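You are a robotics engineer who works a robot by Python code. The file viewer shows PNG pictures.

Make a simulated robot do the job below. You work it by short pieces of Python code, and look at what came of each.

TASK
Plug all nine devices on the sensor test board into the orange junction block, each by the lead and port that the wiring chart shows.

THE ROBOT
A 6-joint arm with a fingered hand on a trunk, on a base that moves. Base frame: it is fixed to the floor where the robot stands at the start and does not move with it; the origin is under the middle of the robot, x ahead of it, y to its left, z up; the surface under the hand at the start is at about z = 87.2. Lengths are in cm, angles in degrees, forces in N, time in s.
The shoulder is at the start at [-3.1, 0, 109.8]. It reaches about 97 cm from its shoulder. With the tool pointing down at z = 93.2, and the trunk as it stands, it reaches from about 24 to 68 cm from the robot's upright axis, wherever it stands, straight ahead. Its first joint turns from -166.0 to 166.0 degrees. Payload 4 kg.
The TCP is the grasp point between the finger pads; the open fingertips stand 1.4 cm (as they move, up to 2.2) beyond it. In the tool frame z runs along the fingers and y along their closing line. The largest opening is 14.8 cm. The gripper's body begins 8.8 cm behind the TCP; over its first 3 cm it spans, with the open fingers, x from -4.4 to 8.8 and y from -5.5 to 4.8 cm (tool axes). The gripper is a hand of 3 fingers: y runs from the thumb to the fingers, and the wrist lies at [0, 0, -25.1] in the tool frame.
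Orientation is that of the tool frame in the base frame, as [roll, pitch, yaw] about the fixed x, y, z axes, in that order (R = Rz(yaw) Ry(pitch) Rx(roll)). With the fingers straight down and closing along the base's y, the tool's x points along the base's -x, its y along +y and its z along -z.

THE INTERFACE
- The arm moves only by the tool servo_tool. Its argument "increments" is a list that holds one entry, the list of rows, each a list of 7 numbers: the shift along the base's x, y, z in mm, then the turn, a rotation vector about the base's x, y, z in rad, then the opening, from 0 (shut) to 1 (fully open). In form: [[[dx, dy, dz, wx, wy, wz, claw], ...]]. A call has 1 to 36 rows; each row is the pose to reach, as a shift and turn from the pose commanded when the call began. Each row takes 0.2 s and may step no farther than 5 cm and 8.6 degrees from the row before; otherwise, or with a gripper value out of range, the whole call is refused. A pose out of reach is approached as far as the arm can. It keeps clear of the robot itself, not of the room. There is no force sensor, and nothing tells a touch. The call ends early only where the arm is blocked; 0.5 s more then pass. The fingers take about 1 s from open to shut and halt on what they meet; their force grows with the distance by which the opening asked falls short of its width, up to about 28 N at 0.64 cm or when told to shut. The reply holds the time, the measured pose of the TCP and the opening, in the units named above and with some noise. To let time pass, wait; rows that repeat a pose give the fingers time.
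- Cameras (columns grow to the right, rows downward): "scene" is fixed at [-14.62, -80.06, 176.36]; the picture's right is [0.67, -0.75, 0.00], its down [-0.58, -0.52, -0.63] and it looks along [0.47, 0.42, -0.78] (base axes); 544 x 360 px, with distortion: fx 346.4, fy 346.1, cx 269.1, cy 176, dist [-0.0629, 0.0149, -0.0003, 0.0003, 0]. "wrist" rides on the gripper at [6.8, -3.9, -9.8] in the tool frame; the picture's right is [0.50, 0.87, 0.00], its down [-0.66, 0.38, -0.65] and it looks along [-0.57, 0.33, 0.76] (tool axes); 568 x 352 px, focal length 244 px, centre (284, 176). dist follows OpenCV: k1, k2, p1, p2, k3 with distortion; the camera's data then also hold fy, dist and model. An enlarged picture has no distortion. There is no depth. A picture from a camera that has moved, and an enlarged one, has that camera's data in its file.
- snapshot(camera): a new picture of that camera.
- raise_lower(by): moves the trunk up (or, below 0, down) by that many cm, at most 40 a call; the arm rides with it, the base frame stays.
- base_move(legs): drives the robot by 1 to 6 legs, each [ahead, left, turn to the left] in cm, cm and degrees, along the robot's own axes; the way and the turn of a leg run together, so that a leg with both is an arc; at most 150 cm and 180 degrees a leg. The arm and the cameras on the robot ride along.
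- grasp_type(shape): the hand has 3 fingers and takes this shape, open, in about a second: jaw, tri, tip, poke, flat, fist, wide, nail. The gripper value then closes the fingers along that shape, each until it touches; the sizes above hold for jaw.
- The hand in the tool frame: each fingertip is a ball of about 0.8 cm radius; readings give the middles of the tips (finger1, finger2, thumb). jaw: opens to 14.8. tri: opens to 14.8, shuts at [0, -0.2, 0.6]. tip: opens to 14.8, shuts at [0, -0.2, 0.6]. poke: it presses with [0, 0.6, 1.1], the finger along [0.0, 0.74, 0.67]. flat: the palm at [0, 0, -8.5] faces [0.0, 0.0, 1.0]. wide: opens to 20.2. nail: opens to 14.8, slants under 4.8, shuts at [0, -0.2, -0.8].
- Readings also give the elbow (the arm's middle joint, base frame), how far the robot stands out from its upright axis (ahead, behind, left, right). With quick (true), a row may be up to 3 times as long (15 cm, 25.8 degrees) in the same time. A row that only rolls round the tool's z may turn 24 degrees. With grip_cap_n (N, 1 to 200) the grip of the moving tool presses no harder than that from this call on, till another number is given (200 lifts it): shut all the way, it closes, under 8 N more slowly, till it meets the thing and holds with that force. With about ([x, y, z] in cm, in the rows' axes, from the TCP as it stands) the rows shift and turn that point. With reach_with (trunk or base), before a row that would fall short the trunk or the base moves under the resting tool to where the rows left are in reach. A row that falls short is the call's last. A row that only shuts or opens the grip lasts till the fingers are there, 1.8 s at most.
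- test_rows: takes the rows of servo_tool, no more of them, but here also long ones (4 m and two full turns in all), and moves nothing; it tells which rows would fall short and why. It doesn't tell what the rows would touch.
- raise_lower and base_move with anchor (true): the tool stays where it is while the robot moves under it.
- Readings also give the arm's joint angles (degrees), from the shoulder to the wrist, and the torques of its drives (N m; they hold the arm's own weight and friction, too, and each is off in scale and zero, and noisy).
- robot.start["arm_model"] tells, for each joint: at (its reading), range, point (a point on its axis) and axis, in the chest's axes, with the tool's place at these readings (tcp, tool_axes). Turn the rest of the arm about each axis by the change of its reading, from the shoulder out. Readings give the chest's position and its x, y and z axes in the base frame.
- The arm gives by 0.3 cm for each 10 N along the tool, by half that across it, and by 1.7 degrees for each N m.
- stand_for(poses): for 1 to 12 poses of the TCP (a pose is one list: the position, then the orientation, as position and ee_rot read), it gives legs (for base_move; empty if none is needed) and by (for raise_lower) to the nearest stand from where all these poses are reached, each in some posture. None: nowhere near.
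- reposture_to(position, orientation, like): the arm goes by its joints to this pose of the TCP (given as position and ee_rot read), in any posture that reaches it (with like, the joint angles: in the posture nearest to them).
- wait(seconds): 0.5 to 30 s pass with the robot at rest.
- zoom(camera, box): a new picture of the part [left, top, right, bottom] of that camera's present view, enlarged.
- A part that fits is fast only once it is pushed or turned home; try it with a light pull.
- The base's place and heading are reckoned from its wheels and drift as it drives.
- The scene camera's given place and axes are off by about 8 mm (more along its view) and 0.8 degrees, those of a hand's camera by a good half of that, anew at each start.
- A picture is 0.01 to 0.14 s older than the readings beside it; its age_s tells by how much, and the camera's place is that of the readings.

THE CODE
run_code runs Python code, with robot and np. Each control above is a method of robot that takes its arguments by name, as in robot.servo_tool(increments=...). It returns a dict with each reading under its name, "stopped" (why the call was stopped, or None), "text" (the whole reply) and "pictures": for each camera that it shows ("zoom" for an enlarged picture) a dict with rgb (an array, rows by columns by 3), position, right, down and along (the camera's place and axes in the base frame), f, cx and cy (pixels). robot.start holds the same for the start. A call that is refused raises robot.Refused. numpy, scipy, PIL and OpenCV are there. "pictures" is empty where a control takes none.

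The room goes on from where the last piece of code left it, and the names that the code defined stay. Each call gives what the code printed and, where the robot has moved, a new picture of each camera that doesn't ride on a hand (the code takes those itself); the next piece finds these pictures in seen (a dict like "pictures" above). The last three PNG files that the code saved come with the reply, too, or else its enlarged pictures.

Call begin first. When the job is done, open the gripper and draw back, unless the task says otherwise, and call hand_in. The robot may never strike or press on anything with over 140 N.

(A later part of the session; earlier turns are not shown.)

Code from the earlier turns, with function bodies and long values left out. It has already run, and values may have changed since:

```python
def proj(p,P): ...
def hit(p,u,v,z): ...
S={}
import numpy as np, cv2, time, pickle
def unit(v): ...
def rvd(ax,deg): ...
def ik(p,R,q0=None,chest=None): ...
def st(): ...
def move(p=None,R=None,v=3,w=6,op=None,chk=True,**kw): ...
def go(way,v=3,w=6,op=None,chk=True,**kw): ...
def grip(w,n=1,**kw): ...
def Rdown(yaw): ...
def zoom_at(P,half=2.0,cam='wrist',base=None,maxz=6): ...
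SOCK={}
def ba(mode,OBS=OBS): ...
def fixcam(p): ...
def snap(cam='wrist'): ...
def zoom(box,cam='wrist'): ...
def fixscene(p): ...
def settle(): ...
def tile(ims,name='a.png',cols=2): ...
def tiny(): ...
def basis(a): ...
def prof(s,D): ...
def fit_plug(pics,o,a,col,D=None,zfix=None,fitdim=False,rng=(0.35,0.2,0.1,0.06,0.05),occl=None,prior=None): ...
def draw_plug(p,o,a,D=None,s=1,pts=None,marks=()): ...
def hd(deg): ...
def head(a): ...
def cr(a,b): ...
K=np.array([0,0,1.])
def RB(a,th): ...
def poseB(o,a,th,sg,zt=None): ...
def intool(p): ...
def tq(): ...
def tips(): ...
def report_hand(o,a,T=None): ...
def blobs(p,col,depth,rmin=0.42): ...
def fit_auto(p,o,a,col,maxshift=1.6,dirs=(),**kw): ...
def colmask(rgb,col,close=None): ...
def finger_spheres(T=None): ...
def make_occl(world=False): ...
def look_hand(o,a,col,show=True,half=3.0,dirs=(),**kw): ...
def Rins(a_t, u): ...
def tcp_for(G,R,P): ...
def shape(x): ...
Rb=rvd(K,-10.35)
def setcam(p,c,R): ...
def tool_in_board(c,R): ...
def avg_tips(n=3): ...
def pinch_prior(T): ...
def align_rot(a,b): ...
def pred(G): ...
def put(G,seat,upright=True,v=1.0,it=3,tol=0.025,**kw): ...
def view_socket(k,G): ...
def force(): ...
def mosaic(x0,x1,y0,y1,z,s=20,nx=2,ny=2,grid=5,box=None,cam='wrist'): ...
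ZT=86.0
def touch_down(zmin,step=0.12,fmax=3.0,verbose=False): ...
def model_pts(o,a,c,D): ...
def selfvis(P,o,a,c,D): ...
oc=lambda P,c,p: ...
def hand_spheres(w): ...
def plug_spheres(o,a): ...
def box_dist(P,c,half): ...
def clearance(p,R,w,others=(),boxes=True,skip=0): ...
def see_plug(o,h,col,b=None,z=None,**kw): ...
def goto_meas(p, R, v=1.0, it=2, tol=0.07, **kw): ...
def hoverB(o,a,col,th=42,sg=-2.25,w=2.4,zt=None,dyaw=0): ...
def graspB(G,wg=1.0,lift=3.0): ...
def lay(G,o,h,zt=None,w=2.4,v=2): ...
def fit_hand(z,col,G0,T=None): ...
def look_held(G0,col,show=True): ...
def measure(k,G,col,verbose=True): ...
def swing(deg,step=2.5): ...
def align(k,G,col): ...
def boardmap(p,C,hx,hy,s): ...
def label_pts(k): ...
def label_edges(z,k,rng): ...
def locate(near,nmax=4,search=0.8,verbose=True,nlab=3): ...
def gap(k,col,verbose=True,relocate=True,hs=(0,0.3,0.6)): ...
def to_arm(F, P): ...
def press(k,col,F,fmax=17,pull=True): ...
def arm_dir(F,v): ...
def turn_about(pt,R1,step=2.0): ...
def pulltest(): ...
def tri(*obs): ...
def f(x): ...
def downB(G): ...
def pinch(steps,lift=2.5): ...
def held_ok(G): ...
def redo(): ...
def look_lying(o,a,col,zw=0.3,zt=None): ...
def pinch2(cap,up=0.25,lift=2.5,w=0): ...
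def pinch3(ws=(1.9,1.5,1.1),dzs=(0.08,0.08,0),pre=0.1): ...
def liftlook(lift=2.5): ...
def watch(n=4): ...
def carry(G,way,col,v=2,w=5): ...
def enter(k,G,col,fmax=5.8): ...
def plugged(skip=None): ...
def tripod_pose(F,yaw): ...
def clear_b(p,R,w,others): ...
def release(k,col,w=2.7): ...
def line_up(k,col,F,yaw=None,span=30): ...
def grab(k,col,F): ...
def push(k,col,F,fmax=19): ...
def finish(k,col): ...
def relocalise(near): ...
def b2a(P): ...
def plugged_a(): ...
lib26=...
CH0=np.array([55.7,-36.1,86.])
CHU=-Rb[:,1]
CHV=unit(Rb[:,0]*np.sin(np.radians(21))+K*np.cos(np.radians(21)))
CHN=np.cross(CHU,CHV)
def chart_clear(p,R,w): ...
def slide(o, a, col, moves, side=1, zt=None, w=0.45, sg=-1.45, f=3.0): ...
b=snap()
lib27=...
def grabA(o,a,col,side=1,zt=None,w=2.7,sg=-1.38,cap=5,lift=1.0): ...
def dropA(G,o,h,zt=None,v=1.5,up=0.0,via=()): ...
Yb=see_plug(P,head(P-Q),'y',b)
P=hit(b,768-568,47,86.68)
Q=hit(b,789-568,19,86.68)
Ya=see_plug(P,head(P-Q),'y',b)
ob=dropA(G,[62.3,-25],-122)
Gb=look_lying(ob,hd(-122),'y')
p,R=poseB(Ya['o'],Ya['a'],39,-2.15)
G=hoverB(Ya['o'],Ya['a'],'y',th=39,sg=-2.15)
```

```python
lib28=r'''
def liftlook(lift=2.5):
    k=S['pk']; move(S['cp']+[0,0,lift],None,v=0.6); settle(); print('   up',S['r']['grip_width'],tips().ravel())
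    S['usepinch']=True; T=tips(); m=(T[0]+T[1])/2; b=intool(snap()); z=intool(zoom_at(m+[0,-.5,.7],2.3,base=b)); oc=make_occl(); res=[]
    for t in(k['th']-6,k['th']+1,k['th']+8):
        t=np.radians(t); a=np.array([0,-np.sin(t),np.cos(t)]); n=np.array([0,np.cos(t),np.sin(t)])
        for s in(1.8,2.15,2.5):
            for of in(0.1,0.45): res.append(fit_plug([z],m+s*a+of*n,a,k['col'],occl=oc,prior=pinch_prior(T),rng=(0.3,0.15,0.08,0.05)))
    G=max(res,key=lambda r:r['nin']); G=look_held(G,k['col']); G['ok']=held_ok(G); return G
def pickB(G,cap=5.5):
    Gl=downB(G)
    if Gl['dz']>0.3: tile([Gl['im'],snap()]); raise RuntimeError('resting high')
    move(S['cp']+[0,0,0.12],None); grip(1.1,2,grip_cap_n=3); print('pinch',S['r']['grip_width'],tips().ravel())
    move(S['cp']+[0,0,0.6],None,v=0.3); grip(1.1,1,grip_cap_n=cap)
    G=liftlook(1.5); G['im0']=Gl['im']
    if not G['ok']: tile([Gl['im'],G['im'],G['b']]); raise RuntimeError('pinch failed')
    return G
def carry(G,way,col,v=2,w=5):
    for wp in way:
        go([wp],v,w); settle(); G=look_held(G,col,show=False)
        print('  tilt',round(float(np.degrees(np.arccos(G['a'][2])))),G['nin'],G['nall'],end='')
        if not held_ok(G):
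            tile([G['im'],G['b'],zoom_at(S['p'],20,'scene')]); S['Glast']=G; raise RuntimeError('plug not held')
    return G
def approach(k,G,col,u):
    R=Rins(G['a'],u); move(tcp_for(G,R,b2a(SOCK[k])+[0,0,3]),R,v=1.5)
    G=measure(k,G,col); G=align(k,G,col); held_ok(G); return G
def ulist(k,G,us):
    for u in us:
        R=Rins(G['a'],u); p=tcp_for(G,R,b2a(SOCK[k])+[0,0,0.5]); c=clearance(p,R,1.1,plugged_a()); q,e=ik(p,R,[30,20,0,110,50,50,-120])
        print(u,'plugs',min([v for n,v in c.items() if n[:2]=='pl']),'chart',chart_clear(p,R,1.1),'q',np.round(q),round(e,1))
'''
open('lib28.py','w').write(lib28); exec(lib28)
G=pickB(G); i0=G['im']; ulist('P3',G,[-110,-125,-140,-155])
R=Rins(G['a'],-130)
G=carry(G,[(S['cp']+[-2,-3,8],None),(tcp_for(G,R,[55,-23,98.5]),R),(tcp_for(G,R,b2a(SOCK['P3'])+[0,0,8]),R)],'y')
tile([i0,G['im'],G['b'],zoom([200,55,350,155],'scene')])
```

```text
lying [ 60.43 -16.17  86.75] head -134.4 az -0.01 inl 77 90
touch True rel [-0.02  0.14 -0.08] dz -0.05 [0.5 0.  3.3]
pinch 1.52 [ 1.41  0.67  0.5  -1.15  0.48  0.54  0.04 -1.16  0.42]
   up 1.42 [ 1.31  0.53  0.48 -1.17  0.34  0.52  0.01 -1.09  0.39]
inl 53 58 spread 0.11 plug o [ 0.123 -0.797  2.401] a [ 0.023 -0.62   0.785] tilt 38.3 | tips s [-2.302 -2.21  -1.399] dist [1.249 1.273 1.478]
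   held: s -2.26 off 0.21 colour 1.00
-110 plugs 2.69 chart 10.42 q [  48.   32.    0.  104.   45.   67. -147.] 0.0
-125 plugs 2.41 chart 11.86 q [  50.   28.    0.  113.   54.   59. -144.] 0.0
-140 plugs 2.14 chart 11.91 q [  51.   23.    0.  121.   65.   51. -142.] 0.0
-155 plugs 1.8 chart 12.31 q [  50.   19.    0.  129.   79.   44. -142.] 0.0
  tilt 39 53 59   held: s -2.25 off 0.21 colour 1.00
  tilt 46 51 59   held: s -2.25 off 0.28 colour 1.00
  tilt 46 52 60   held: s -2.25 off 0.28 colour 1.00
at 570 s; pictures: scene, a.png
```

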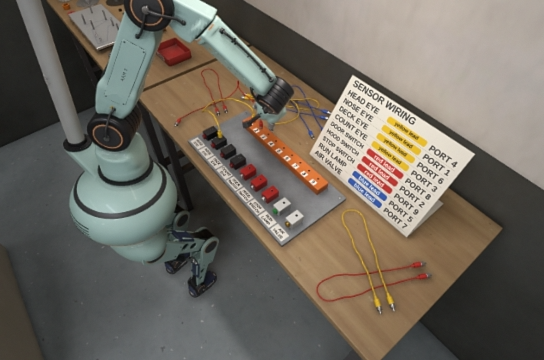

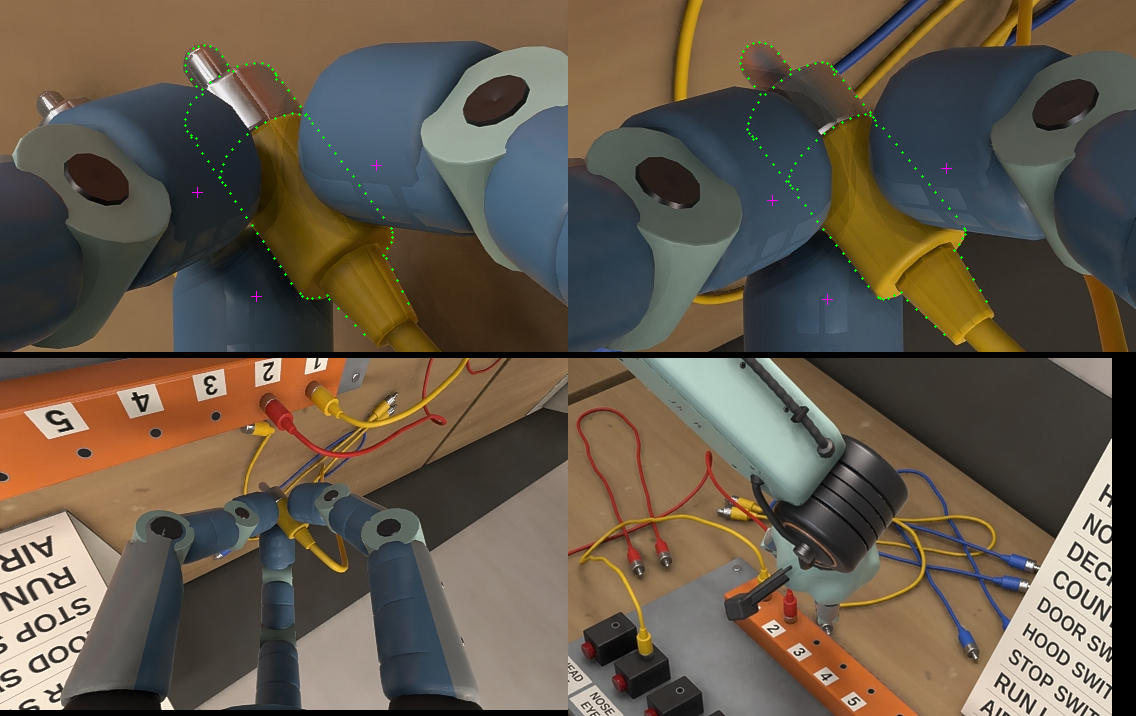

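```python
G=approach('P3',G,'y',-130); i0=view_socket('P3',G)
ok=enter('P3',G,'y'); F=gap('P3','y',hs=(0.3,0.5,0.7)); i1=F['im']
if ok and F['gap']<0.78:
    F=release('P3','y')
tile([i0,i1,F['im'],S['locb']])
```

```text
rings ['P3', 'P4', 'P5'] labels ['P3', 'P2', 'P4'] 81 rot [-0.03 -0.07 -0.1 ] shift [-0.14 -0.12  0.25] res 0.2
inl 53 59 spread 0.02 plug o [ 0.189 -0.985  2.275] a [ 0.051 -0.722  0.69 ] tilt 46.3 | tips s [-2.276 -2.237 -1.326] dist [1.263 1.296 1.462]
  seat [-0.045 -0.106  3.05 ] tip [-0.044 -0.112  2.3  ] axis [ 0.002 -0.009 -1.   ]
rings ['P3', 'P4', 'P5'] labels ['P3', 'P2', 'P4'] 75 rot [-0.04 -0.04 -0.09] shift [ 0.   -0.13  0.13] res 0.2
inl 57 60 spread 0.0 plug o [ 0.175 -0.933  2.319] a [ 0.045 -0.705  0.707] tilt 45.0 | tips s [-2.218 -2.231 -1.353] dist [1.272 1.299 1.497]
  seat [0.092 0.167 1.95 ] tip [0.104 0.175 1.2  ] axis [ 0.016  0.011 -1.   ]
rings ['P3', 'P5'] labels ['P3', 'P2', 'P4'] 75 rot [ 0.   -0.03 -0.09] shift [-0.09 -0.1   0.05] res 0.2
inl 58 59 spread 0.02 plug o [ 0.188 -0.952  2.256] a [ 0.052 -0.725  0.687] tilt 46.6 | tips s [-2.171 -2.199 -1.34 ] dist [1.273 1.3   1.525]
  seat [-0.11   0.179  1.391] tip [-0.116  0.175  0.641] axis [-0.009 -0.005 -1.   ]
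   held: s -2.19 off 0.34 colour 1.00
start [0.06 0.02] 1.2
   [-0.12  0.1 ] 0.88 [ 0.4 -0.2  1.6]
   [-0.11 -0.07] 0.73 [ 0.2 -0.2  2.1]
   [-0.07  0.02] 0.53 [ 0.5 -0.2  3.6]
   [-0.   -0.05] 0.55 [ 0.1 -0.1  5.3]
   [ 0.05 -0.02] 0.34 [-0.7 -0.3  5.9]
rings ['P6'] labels ['P3', 'P2', 'P4'] 64 rot [ 0.03  0.02 -0.06] shift [-0.12 -0.08  0.16] res 0.2
gap P3 [-0.01  0.02  0.61] axis [ 0.02 -0.02 -1.  ] inl 43 47 [(0.26, 30), (0.61, 43), (0.61, 43), (0.7, 22)]
rings ['P6'] labels ['P3', 'P2', 'P1'] 83 rot [ 0.  -0.  -0.1] shift [-0.12 -0.04  0.19] res 0.1
gap P3 [0.01 0.06 0.62] axis [-0.02 -0.06 -1.  ] inl 83 89 [(0.29, 50), (0.62, 81), (0.63, 79), (0.62, 83)]
at 583 s; pictures: scene, a.png
```

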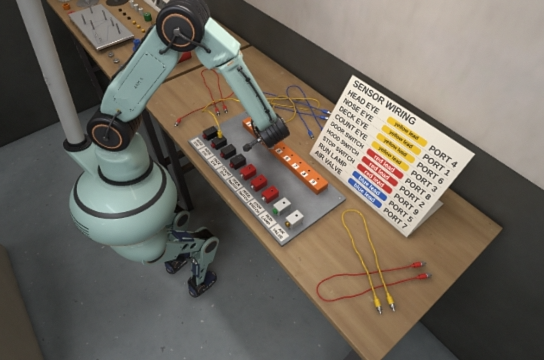

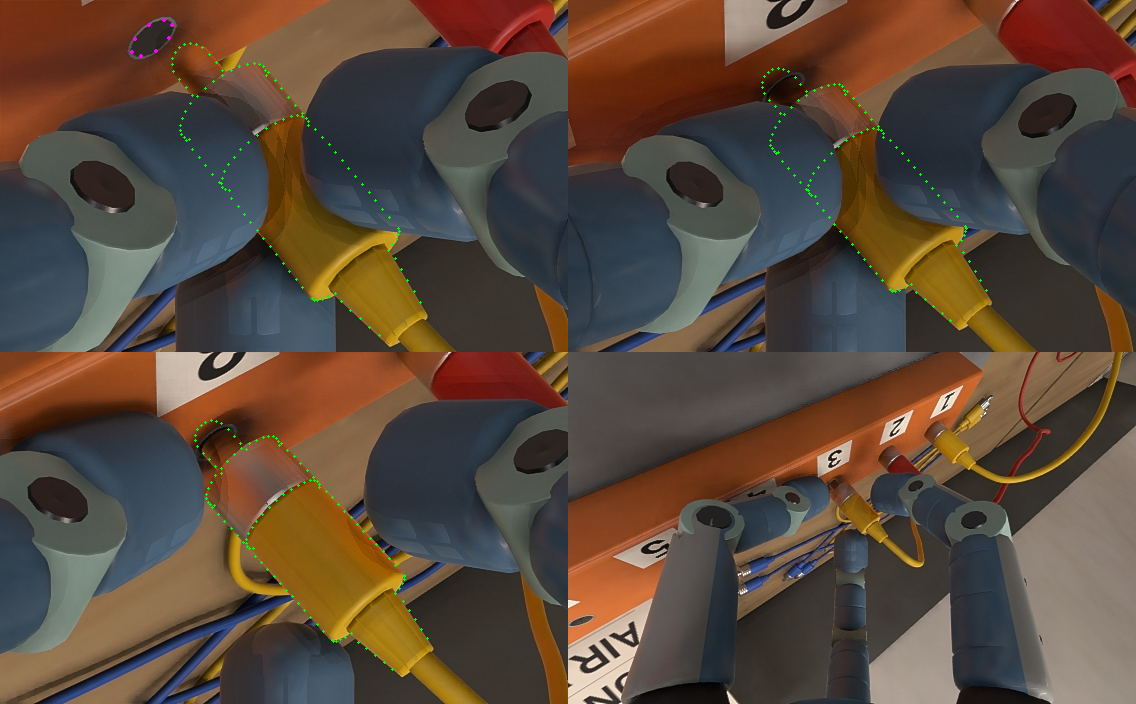

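```python
def seat(k,col,F,yaw=None):
    F=line_up(k,col,F,yaw); i0=F['im']
    if F['nin']<42 or F['gap']>0.85: tile([i0,S['locb']]); raise RuntimeError('plug not seen standing')
    F=grab(k,col,F); i1=F['im']
    F=push(k,col,F); i2=F['im']
    if F['gap']>0.2 and F['nin']>20: tile([i0,i1,i2,S['locb']]); S['F']=F; raise RuntimeError('not home')
    F=finish(k,col); F['ims']=[i0,i2,F['im']]; return F
F=seat('P3','y',F)
move(S['cp']+[0,0,13],None,v=1.5,op=4.5); i1=zoom([200,55,350,155],'scene')
move([50,-12,120],rvd([0,1,0],14)@Rdown(60),op=14.8); settle()
mosaic(46,88,-42,16,86.6,s=19,nx=3,ny=2).save('b.png')
tile([F['im'],i1,zoom([200,55,350,155],'scene')])
```

```text
yaw 50 clear 0.5
rings ['P5', 'P6'] labels ['P3', 'P2', 'P4'] 84 rot [-0.02  0.12  0.02] shift [-0.09  0.06  0.21] res 0.2
gap P3 [0.06 0.05 0.5 ] axis [-0.08 -0.06 -0.99] inl 82 90 [(0.5, 82), (0.5, 80), (0.5, 81), (0.49, 80)]
   in tool [-0.12 -0.02  0.75] [ 0.04 -0.05  1.  ]
grab 1.37 [ 0.98  0.59  0.39 -1.09  0.58  0.57 -0.06 -1.18  0.44]
gap P3 [ 0.06 -0.04  0.49] axis [-0.1   0.06 -0.99] inl 32 33 [(0.51, 31), (0.49, 32), (0.51, 31), (0.51, 32)]
   centre [ 0.24 -0.09  2.48]
push [(0.21, 5.0), (0.07, 5.3), (0.29, 7.7), (0.37, 9.1), (0.38, 12.1), (0.85, 11.4), (0.78, 12.6), (0.91, 18.1), (0.95, 19.0)] [ 2.9  2.  19. ] [ 0.12 -0.   -0.8 ]
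rings ['P5'] labels ['P3', 'P2', 'P4'] 79 rot [-0.11  0.14 -0.01] shift [-0.11 -0.02  0.17] res 0.3
gap P3 [-0.01 -0.    0.04] axis [ 0.06  0.02 -1.  ] inl 28 28 [(0.04, 26), (0.04, 28), (0.9, 26), (0.04, 28), (0.04, 26), (0.04, 26)]
pull True [(0.03, 14.4), (0.06, 9.8), (-0.01, 3.3), (0.0, 2.0), (0.04, 0.1), (0.13, -0.4), (0.14, -2.4), (0.16, -5.2)]
  back [4.4 1.2 5.1] 0.08
rings ['P6'] labels ['P3', 'P2', 'P4'] 65 rot [-0.04  0.09 -0.05] shift [-0.05 -0.02  0.08] res 0.2
gap P3 [-0.01  0.01  0.01] axis [ 0.07  0.02 -1.  ] inl 84 88 [(0.01, 83), (0.03, 77), (0.01, 80), (0.01, 84)]
DONE P3
at 607 s; pictures: scene, b.png, a.png
```

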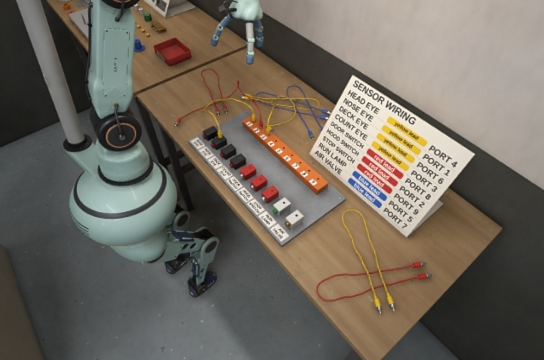

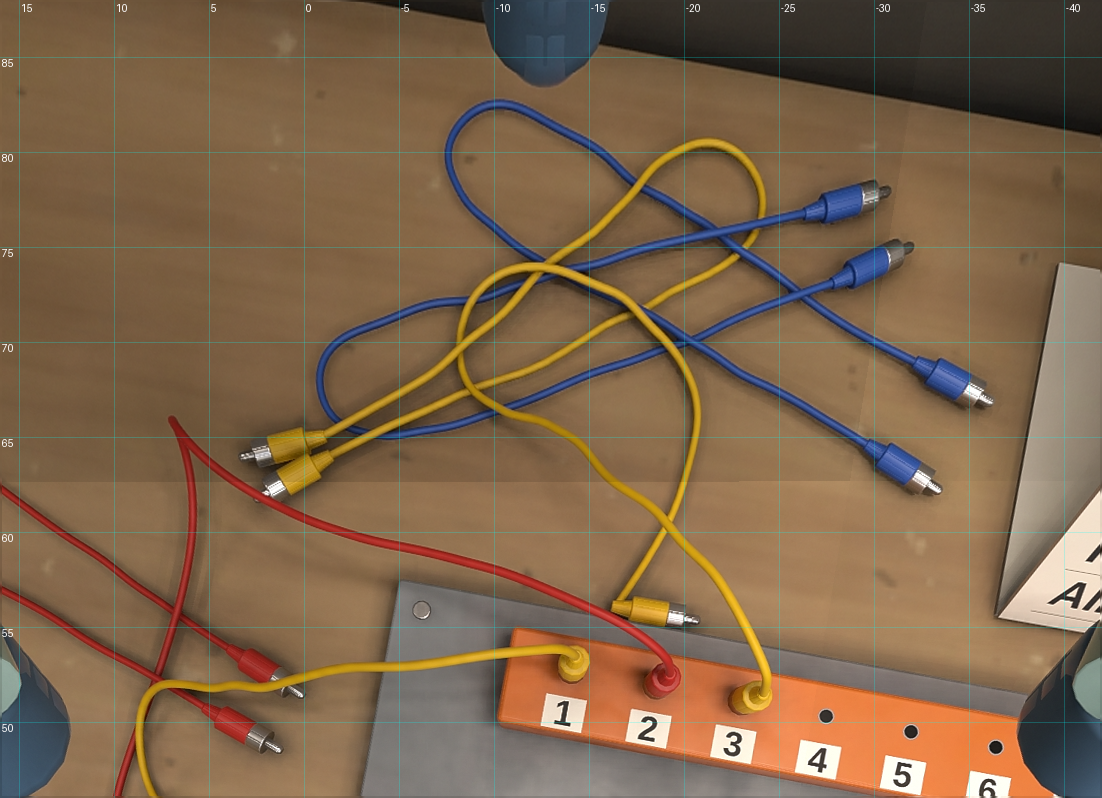

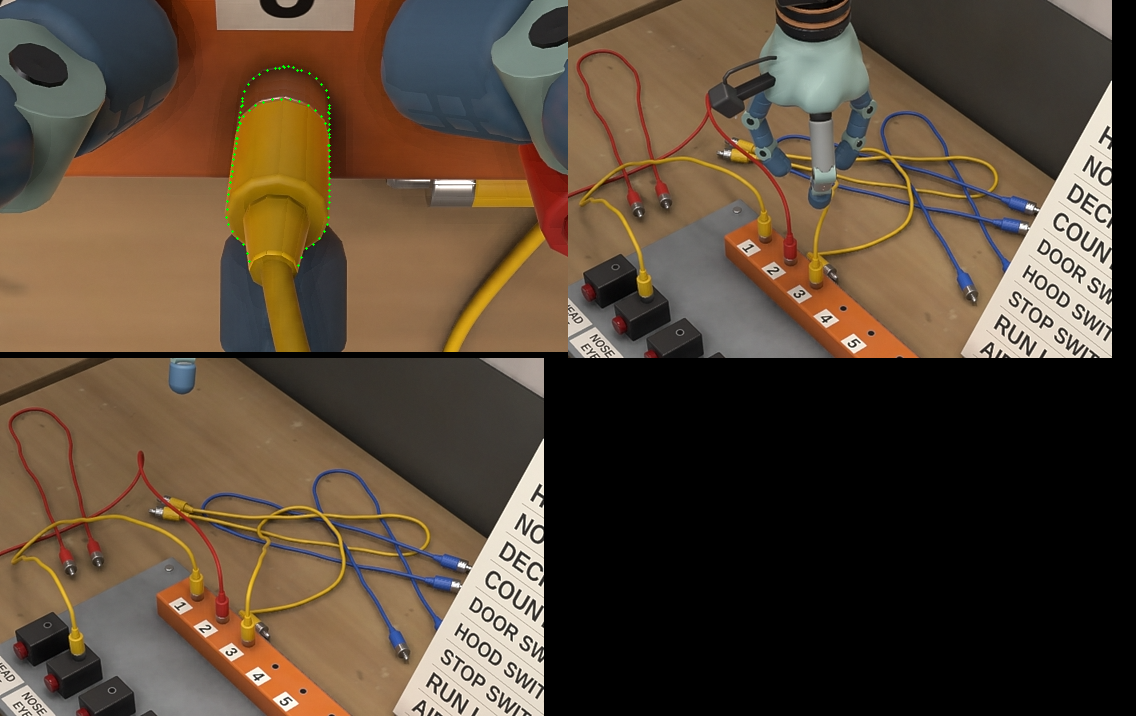

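```python
lib29=r'''
def find_cable(P,h,col,zt=None,half=1.6,lat=1.5):
    zt=ZT if zt is None else zt; P=np.array([P[0],P[1],zt+0.25]); z=zoom_at(P,3.5); a=hd(h); n=hd(h+90); s=40
    us=np.arange(-half,half,1/s); vs=np.arange(-lat,lat,1/s); Q=P+us[:,None,None]*a+vs[None,:,None]*n; uv=proj(z,Q).astype(np.float32)-.5
    im=cv2.remap(np.asarray(z['rgb']).astype(np.uint8),uv[...,0],uv[...,1],cv2.INTER_LINEAR); m=colmask(im,col,3)
    U,V=np.where(m); u,v=us[U],vs[V]; best=(0,0,0)
    for k in np.arange(-.7,.71,.05):
        hh,e=np.histogram(v-k*u,np.arange(-lat,lat,.05)); hh=np.convolve(hh,np.ones(8),'same'); j=hh.argmax()
        if hh[j]>best[0]: best=(hh[j],k,e[j])
    sel=np.abs(v-best[1]*u-best[2])<0.35
    if sel.sum()<250: tile([z,im]); raise RuntimeError('cable not found')
    k,c=np.polyfit(u[sel],v[sel],1); print('cable',np.round(P+c*n,2),round(h+np.degrees(np.arctan(k)),1),sel.sum())
    return P+c*n,h+np.degrees(np.arctan(k)),z
def dragcable(P,h,col,moves,side=1,zt=None,f=3.5):
    zt=ZT if zt is None else zt; R=Rdown(h+90*side); P=np.array([P[0],P[1],zt])
    move(P+[0,0,8],R,op=3.5,w=8,grip_cap_n=200); move(P+[0,0,3.0],R,v=1.5); settle()
    C,h,z=find_cable(P,h,col,zt); R=Rdown(h+90*side); T=C-0.55*hd(h+90*side); T[2]=zt+2.5
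    grip(1.1,2); goto_meas(T,R,v=0.6); print('touch',touch_down(zt+1.1,step=0.12,fmax=f),S['p']-T)
    for d,dy in moves: move(S['cp']+[d[0],d[1],0],rvd(K,dy)@S['cR'],v=0.7,w=3); print(np.round(force(),1))
    move(S['cp']+[0,0,3],None,v=1); return z
def locmap(C,half=9,z=86.6,s=30,grid=2):
    return mosaic(C[0]-half,C[0]+half,C[1]-half,C[1]+half,z,s=s,nx=1,ny=1,grid=grid)
'''
open('lib29.py','w').write(lib29); exec(lib29)
move([63,-22,106],Rdown(70),op=3.5)
z=dragcable([63.5,-20.35],-15,'y',[(8*hd(-20),0)],side=1)
move([62,-23,104],Rdown(60),op=14.8); settle()
tile([z,locmap([64,-21],12,s=24)])
```

```text
cable [ 63.51 -20.32  86.25] -14.7 2211
touch True [ 0.141  0.018 -0.73 ]
[-1.   1.8  1.3]
at 625 s; pictures: scene, a.png
```

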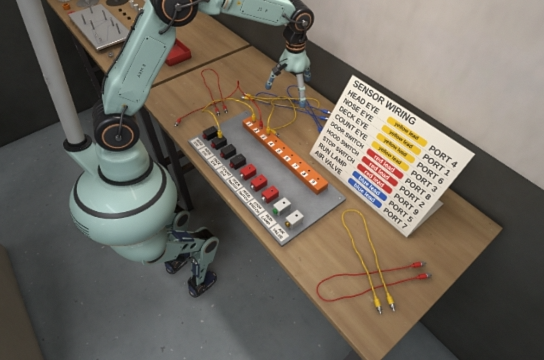

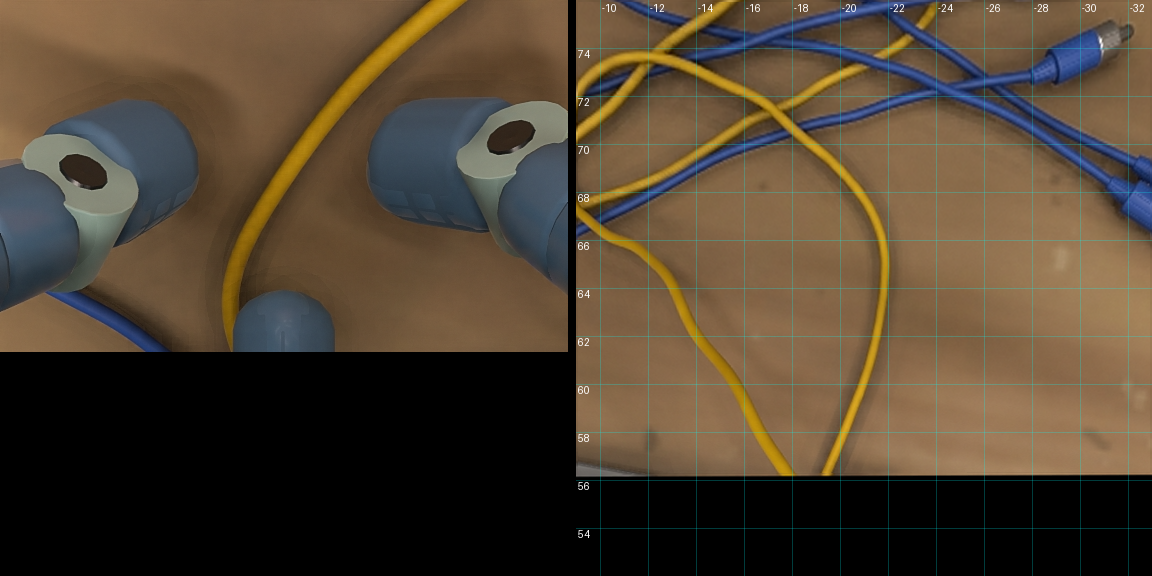

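```python
go([([60,-24,106],Rdown(0)),([58,-24,106],Rdown(-90))],w=8); settle(); st()
b=snap(); tile([b,locmap([58,-20],8,s=34,grid=1)])
```

```text
p [57.99, -23.81, 106.02] rot [-180.0, -0.1, 0.0] w 14.82 q [28.7, 18.3, 0.0, 88.0, 4.7, 65.9, 59.6] t 629.5 stop None
at 630 s; pictures: scene, a.png
```

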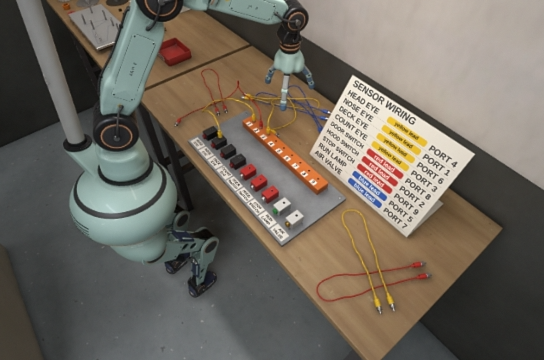

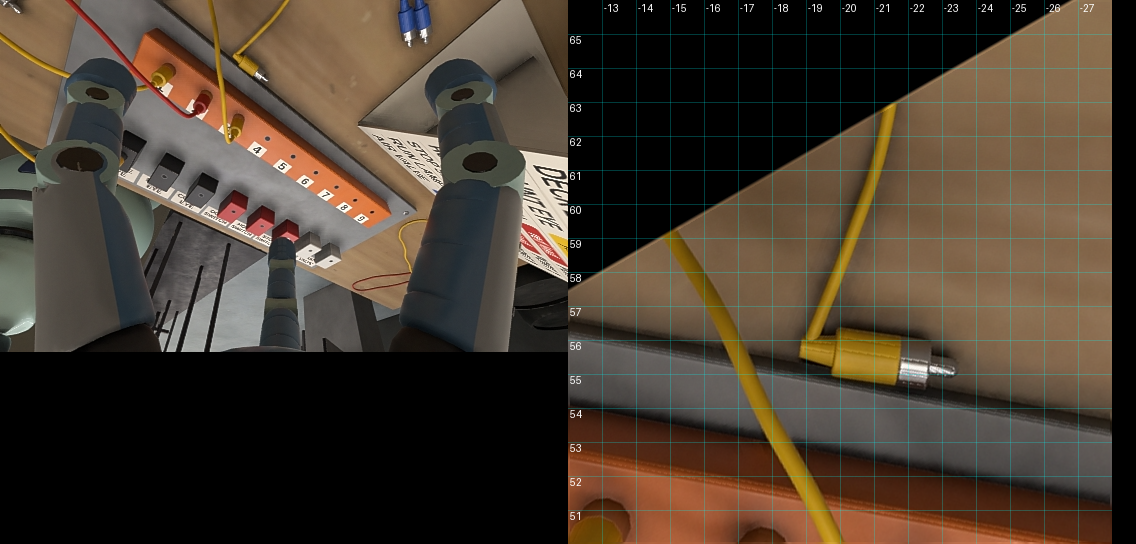

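```python
Yb=see_plug([55.25,-22.5],-97,'y',b)
o,a=Yb['o'],Yb['a']; yaw=head(a)-90; tilt=12
R=rvd(a,tilt)@Rdown(yaw)
if R[0,2]>0: R=rvd(a,-tilt)@Rdown(yaw)
def tg(o,a): return o-1.45*a-R@np.array([0,-0.27,0.6+1.1])
P=tg(o,a); print(R[:,2],P,clearance(P,R,0.6,plugged_a()),chart_clear(P,R,0.6))
go([([62,-25,103],Rdown(-150)),(P+[5,-2,8],R),(P+[3,-1,3],R),(P+[0,0,1.8],R)],v=1.5,w=7,op=2.6); settle(); st()
G=look_lying(o,a,'y'); tile([G['im'],G['b'],zoom([215,75,315,145],'scene')])
```

```text
plug [ 55.33 -22.6   86.68] head -97.4 inl 82 115
[-0.206  0.027 -0.978] [ 55.601 -21.174  88.404] {'pl0': 15.8, 'pl1': 2.29, 'pl2': 1.72, 'pl3': 2.32, 'board': 0.01, 'blk': 1.22} 5.43
p [55.43, -21.16, 90.22] rot [168.0, 0.2, -97.4] w 2.52 q [24.1, 32.2, 0.0, 93.4, 0.4, 57.8, 162.8] t 634.9 stop None
lying [ 55.23 -22.64  86.68] head -97.4 az 0.0 inl 84 110
at 635 s; pictures: scene, a.png
```

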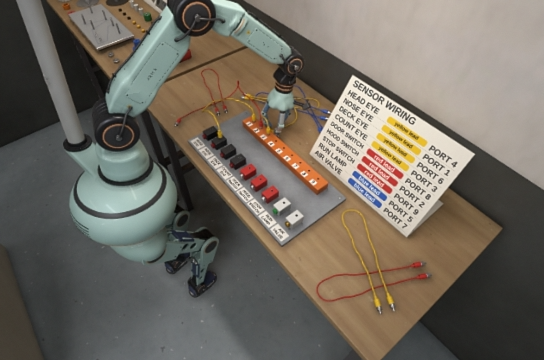

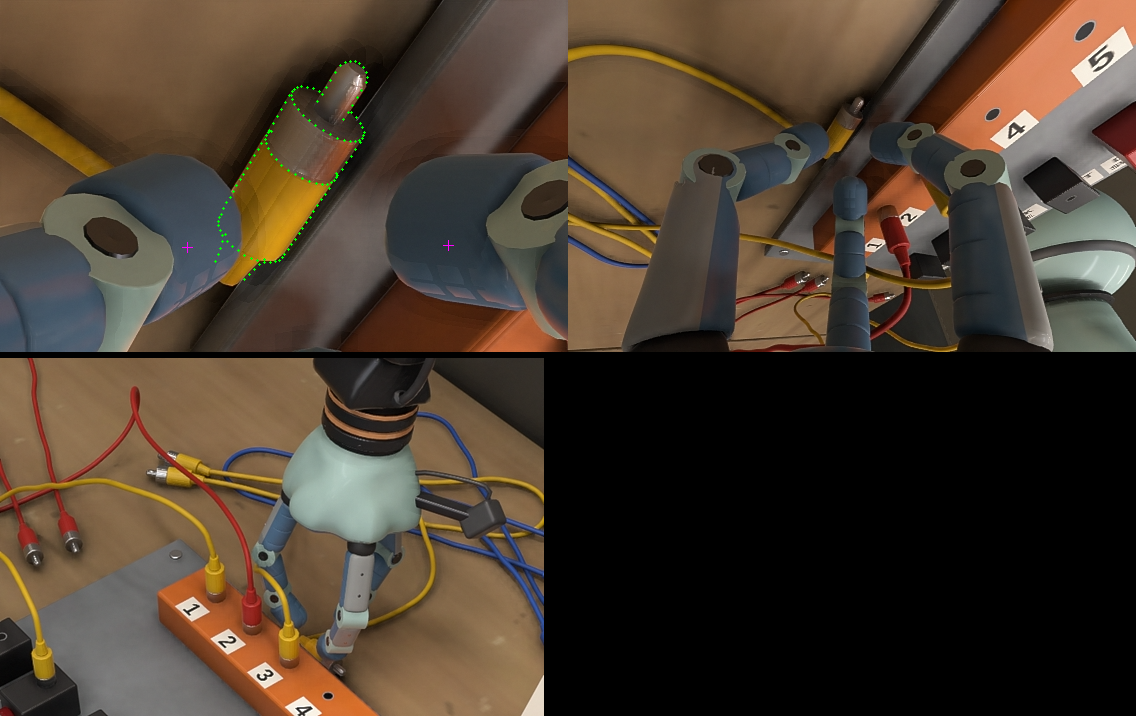

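```python
P=tg(G['wo'],G['wa']); print(chart_clear(P+7*hd(-28),R,0.6))
grip(0.6,2); goto_meas(P+[0,0,0.7],R,v=0.5); print(touch_down(P[2]-0.7,step=0.12,fmax=5),S['p']-P,tips().ravel())
move(S['cp']+1.5*hd(-10)-[0,0,0.1],None,v=0.4); print(force()); i0=zoom([220,100,350,200])
move(S['cp']+5.5*hd(-30),None,v=0.6); print(force()); i1=zoom([220,100,350,200])
tile([i0,i1,zoom([215,75,315,145],'scene')])
```

```text
3.22
True [ 0.038 -0.034  0.395] [ 0.84  0.65  0.51 -0.88  0.66  0.58 -0.03 -1.11  0.58]
[1.013 0.889 5.593]
[-0.374 -0.023 -3.516]
at 644 s; pictures: scene, a.png
```

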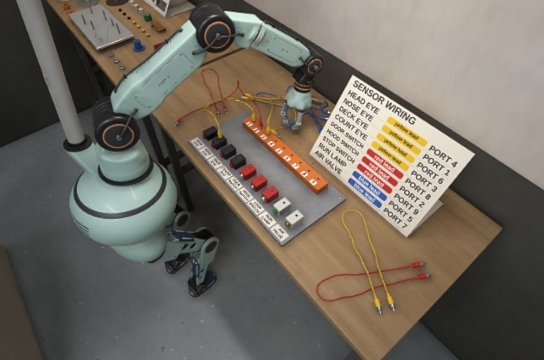

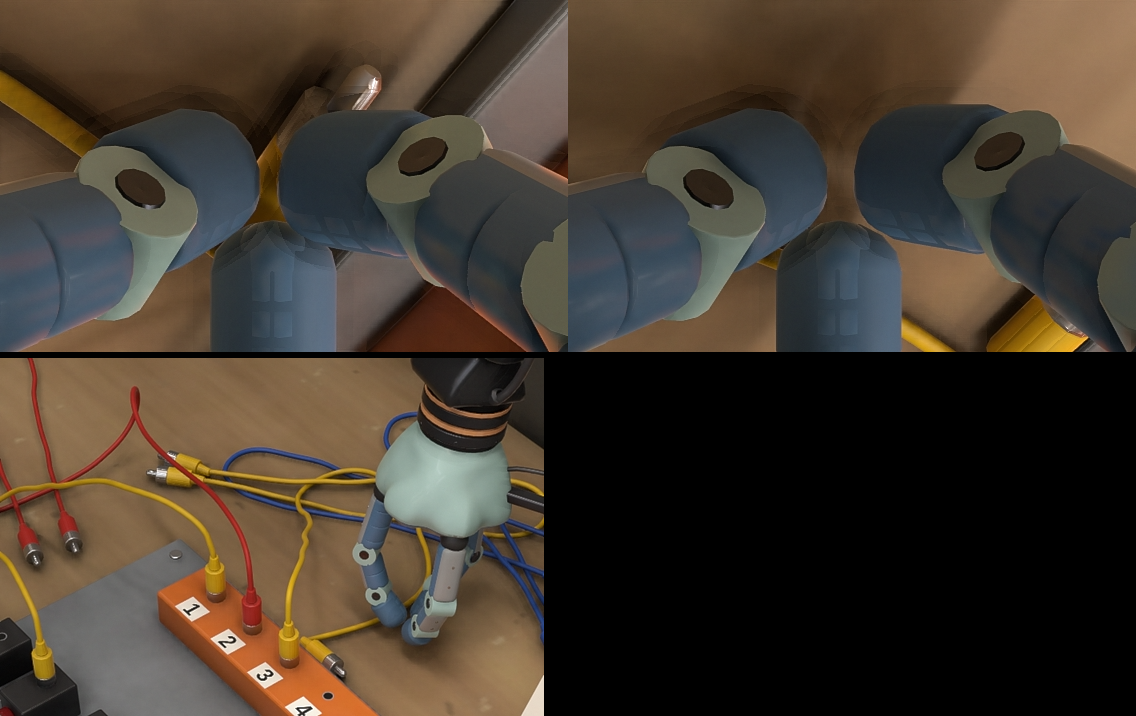

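```python
move(S['cp']+[0,0,1.5],None,op=2.6); R=rvd(a,-3 if rvd(a,-3)[0,2]>0 else 3)@Rdown(yaw); print(R[:,2])
def tg(o,a):
    P=o-1.45*a+1.05*hd(head(a)-90); P[2]=87.1+0.78; return P-R@np.array([0,1.05,0.6])
P=tg(o,a); print(P,clearance(P,R,2.6,plugged_a()))
move(P+[0,0,1.6],R,v=1); settle(); G=look_lying(o,a,'y'); o,a=G['wo'],G['wa']; P=tg(o,a)
goto_meas(P+[0,0,0.6],R,v=0.5); print(touch_down(P[2]-0.7,step=0.12,fmax=4),S['p']-P)
n=hd(head(a)+90)
for d,dz in[(0.4,0.15),(0.4,0.25),(0.4,0.3),(0.4,0.3),(0.3,0.1)]:
    move(S['cp']+d*n-[0,0,dz],None); print(np.round(S['p']-P,2),np.round(force(),1))
tile([G['im'],zoom([220,100,350,200]),zoom([215,75,315,145],'scene')])
```

```text
[-0.052  0.007 -0.999]
[ 55.543 -21.167  88.424] {'pl0': 14.67, 'pl1': 1.14, 'pl2': 1.15, 'pl3': 1.84, 'board': -0.04, 'blk': 0.31}
lying [ 55.24 -22.78  86.73] head -98.8 az -0.0 inl 96 113
True [-0.024  0.014  0.206]
[ 0.45 -0.05  0.28] [-2.   1.2  5.9]
[ 0.67 -0.06  0.07] [-4.   1.6 11.4]
[ 1.16 -0.17  0.03] [-2.   2.3 13.5]
[ 1.58 -0.24 -0.07] [-3.9  4.1 22.3]
[ 1.9  -0.21 -0.  ] [-3.9  1.5 23.6]
at 654 s; pictures: scene, a.png
```

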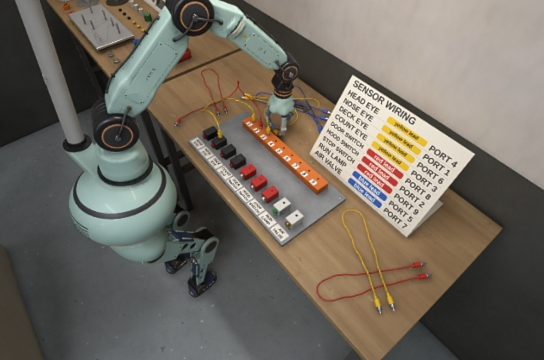

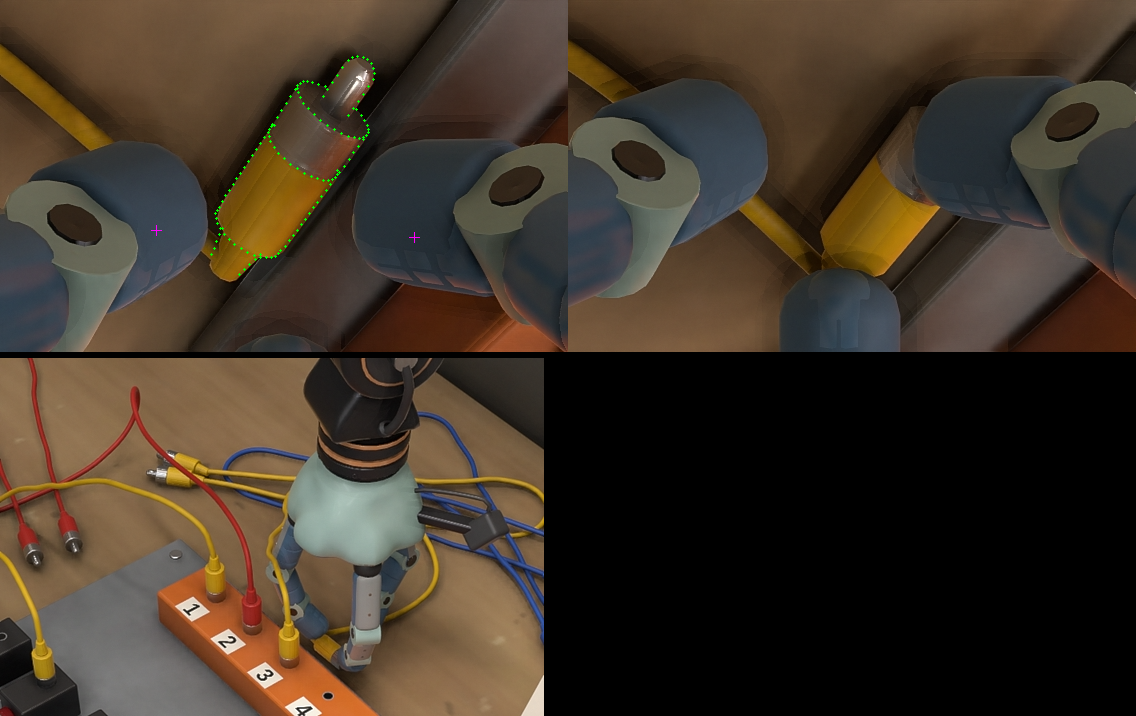

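```python
move(S['cp']+[0,0,3.2],None,v=1); settle(); G=look_lying(o,a,'y'); o,a=G['wo'],G['wa']; i0=G['im']
R=rvd(a,10)@Rdown(head(a)-90)
if R[0,2]>0: R=rvd(a,-10)@Rdown(head(a)-90)
def tg(o,a): return o-1.4*a-R@np.array([0,-0.3,0.6+1.1])
P=tg(o,a); n=hd(head(a)+90)
move(P+[0,0,1.5],R); grip(0.8,2); goto_meas(P+[0,0,0.75],R,v=0.5); print(touch_down(P[2]-0.7,step=0.12,fmax=7),S['p']-P)
for i in range(6):
    f=force(); move(S['cp']+0.45*n+[0,0,np.clip((f[2]-8)*0.025,-0.25,0.1)],None); print(np.round(S['p']-P,2),np.round(force(),1))
tile([i0,zoom([220,100,350,200]),zoom([215,75,315,145],'scene')])
```

```text
lying [ 55.46 -23.08  86.68] head -92.0 az 0.0 inl 58 65
True [0.006 0.088 0.348]
[0.34 0.09 0.43] [-2.1 -0.6 10. ]
[ 0.89 -0.13  0.34] [ 0.5 -1.1  6. ]
[1.34 0.04 0.52] [ 0.3 -1.5  8.2]
[1.76 0.02 0.29] [ 0.3 -1.6  6.7]
[2.13 0.2  0.3 ] [-0.4 -0.9  5.1]
[ 2.83 -0.09  0.31] [ 1.4 -0.5  6.3]
at 667 s; pictures: scene, a.png
```

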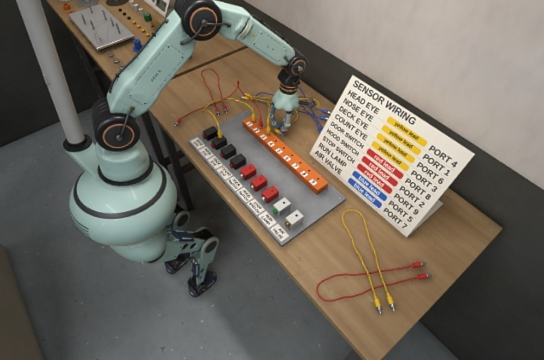

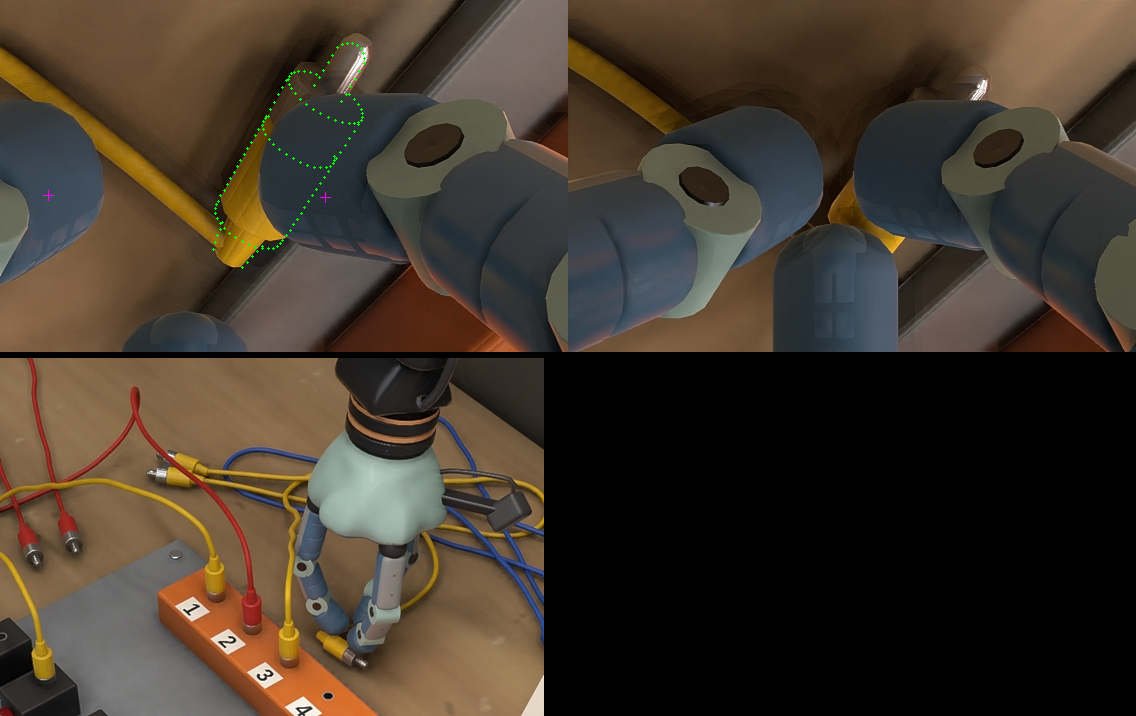

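```python
move(S['cp']+[0,0,1.0],None,v=0.5); move(S['cp']+[-1.5,0,3.5],None,op=6); settle()
G=look_lying(o+1.5*n,a,'y'); tile([G['im'],locmap([57,-22],5,s=35,grid=1)])
```

```text
lying [ 55.4  -23.46  86.72] head -91.9 az -0.01 inl 108 122
at 670 s; pictures: scene, a.png
```

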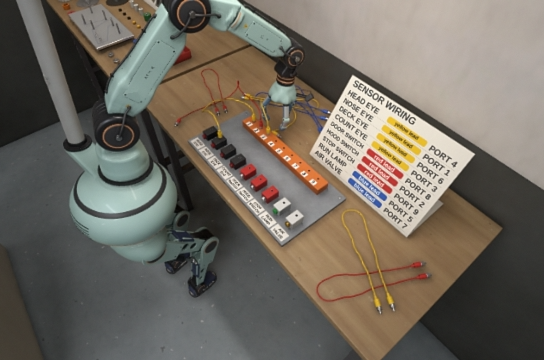

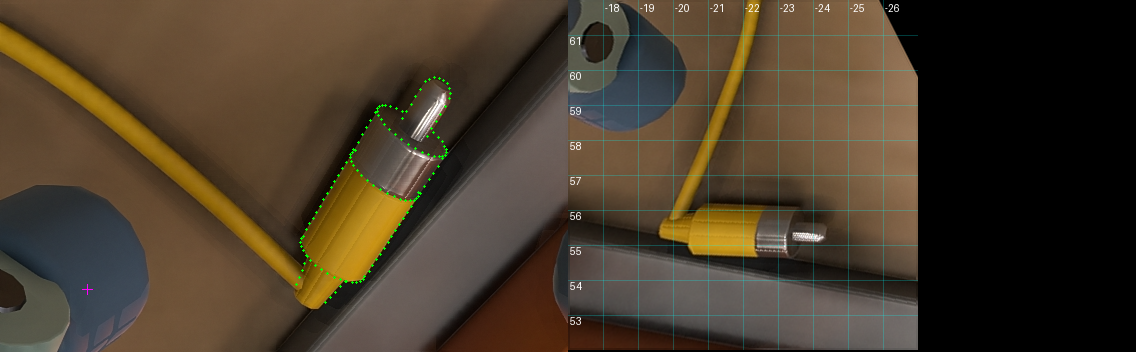

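```python
go([([61,-23,94],None),([63,-23,104],Rdown(-150))],op=2.4); go([(None,Rdown(-60)),(None,Rdown(20)),(None,Rdown(70))],w=8)
go([([63.5,-25.5,90.5],None),([57.8,-20.6,89.6],None)],v=1.2); settle(); st()
C,h,z=find_cable([57.8,-20.6],-20,'y',zt=86.35,half=1.1,lat=1.0)
tile([z,snap(),zoom([215,75,315,145],'scene')])
```

```text
p [57.78, -20.59, 89.54] rot [179.8, -0.1, 159.8] w 2.52 q [24.2, 28.6, 0.0, 100.8, 5.6, 42.8, -98.0] t 682.5 stop None
cable [ 57.83 -20.52  86.6 ] -13.3 1420
at 683 s; pictures: scene, a.png
```

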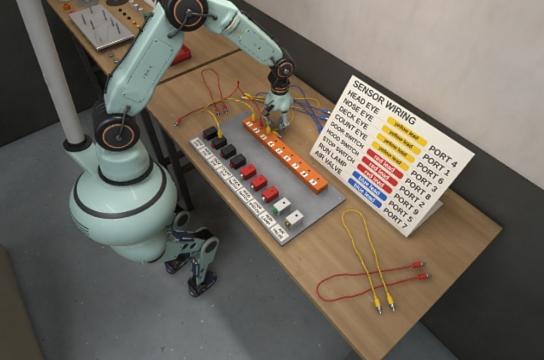

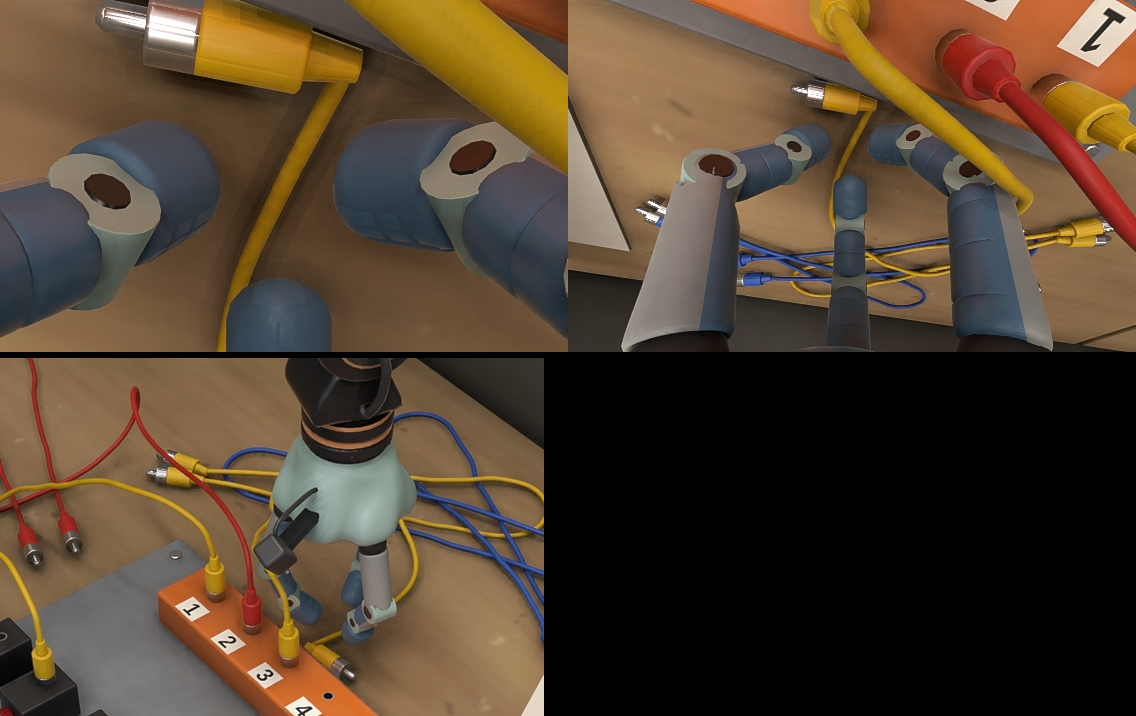

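```python
R=Rdown(88); T=C+0.12*hd(88)-0.1*hd(-13); T[2]=88.5
grip(1.5,2); goto_meas(T,R,v=0.6); print(touch_down(86.9,step=0.12,fmax=2.6),S['p'])
move(S['cp']+[0,0,0.15],None); grip(0,2,grip_cap_n=12); print(S['r']['grip_width'],tips().ravel(),force())
move(S['cp']+[1,-0.5,2.5],None,v=0.5); settle()
tile([zoom([200,70,370,200]),zoom([215,75,315,145],'scene')])
```

```text
True [ 57.79 -20.32  87.75]
0.0 [ 0.76  0.43  0.77 -0.44  0.39  0.78  0.07 -0.51  0.65] [-1.902  1.288  4.606]
at 695 s; pictures: scene, a.png
```

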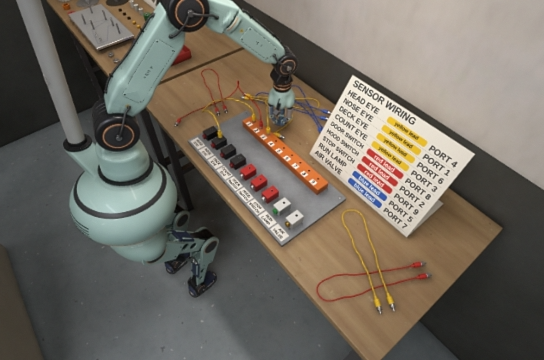

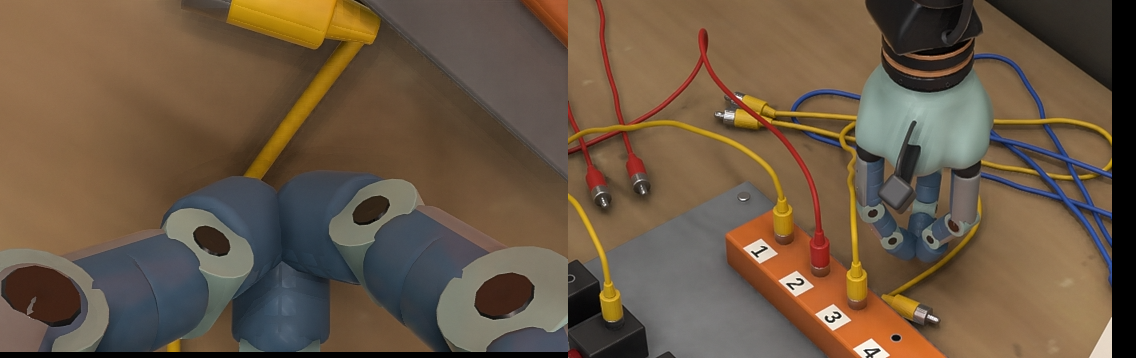

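```python
move([58.6,-20.8,89.3],Rdown(78),op=3.0,grip_cap_n=200); settle()
C,h,z=find_cable([58.8,-20.8],-14,'y',zt=86.15,half=1.3,lat=1.2)
R=Rdown(h+90); T=C-0.55*hd(h+90); T[2]=88.6
grip(1.1,2); goto_meas(T,R,v=0.6); print('touch',touch_down(87.1,step=0.12,fmax=5),S['p'])
def drag_reg(d,n,f0=5,dyaw=0):
    for i in range(n):
        f=force(); move(S['cp']+np.array([d[0],d[1],0])/n+[0,0,np.clip((f[2]-f0)*0.015,-0.12,0.1)],rvd(K,dyaw/n)@S['cR'])
    print(np.round(S['p'],2),np.round(force(),1))
drag_reg(3*hd(-20),3); i0=zoom([215,75,315,145],'scene')
drag_reg(7*hd(-55),6); i1=zoom([215,75,315,145],'scene')
tile([i0,i1,snap()])
```

```text
cable [ 58.69 -21.25  86.4 ] -4.6 1712
touch True [ 58.66 -21.72  87.72]
[ 61.3  -22.68  87.65] [-3.8  1.2  5.4]
[ 65.48 -28.43  87.61] [-1.9  2.3  0.4]
at 714 s; pictures: scene, a.png
```

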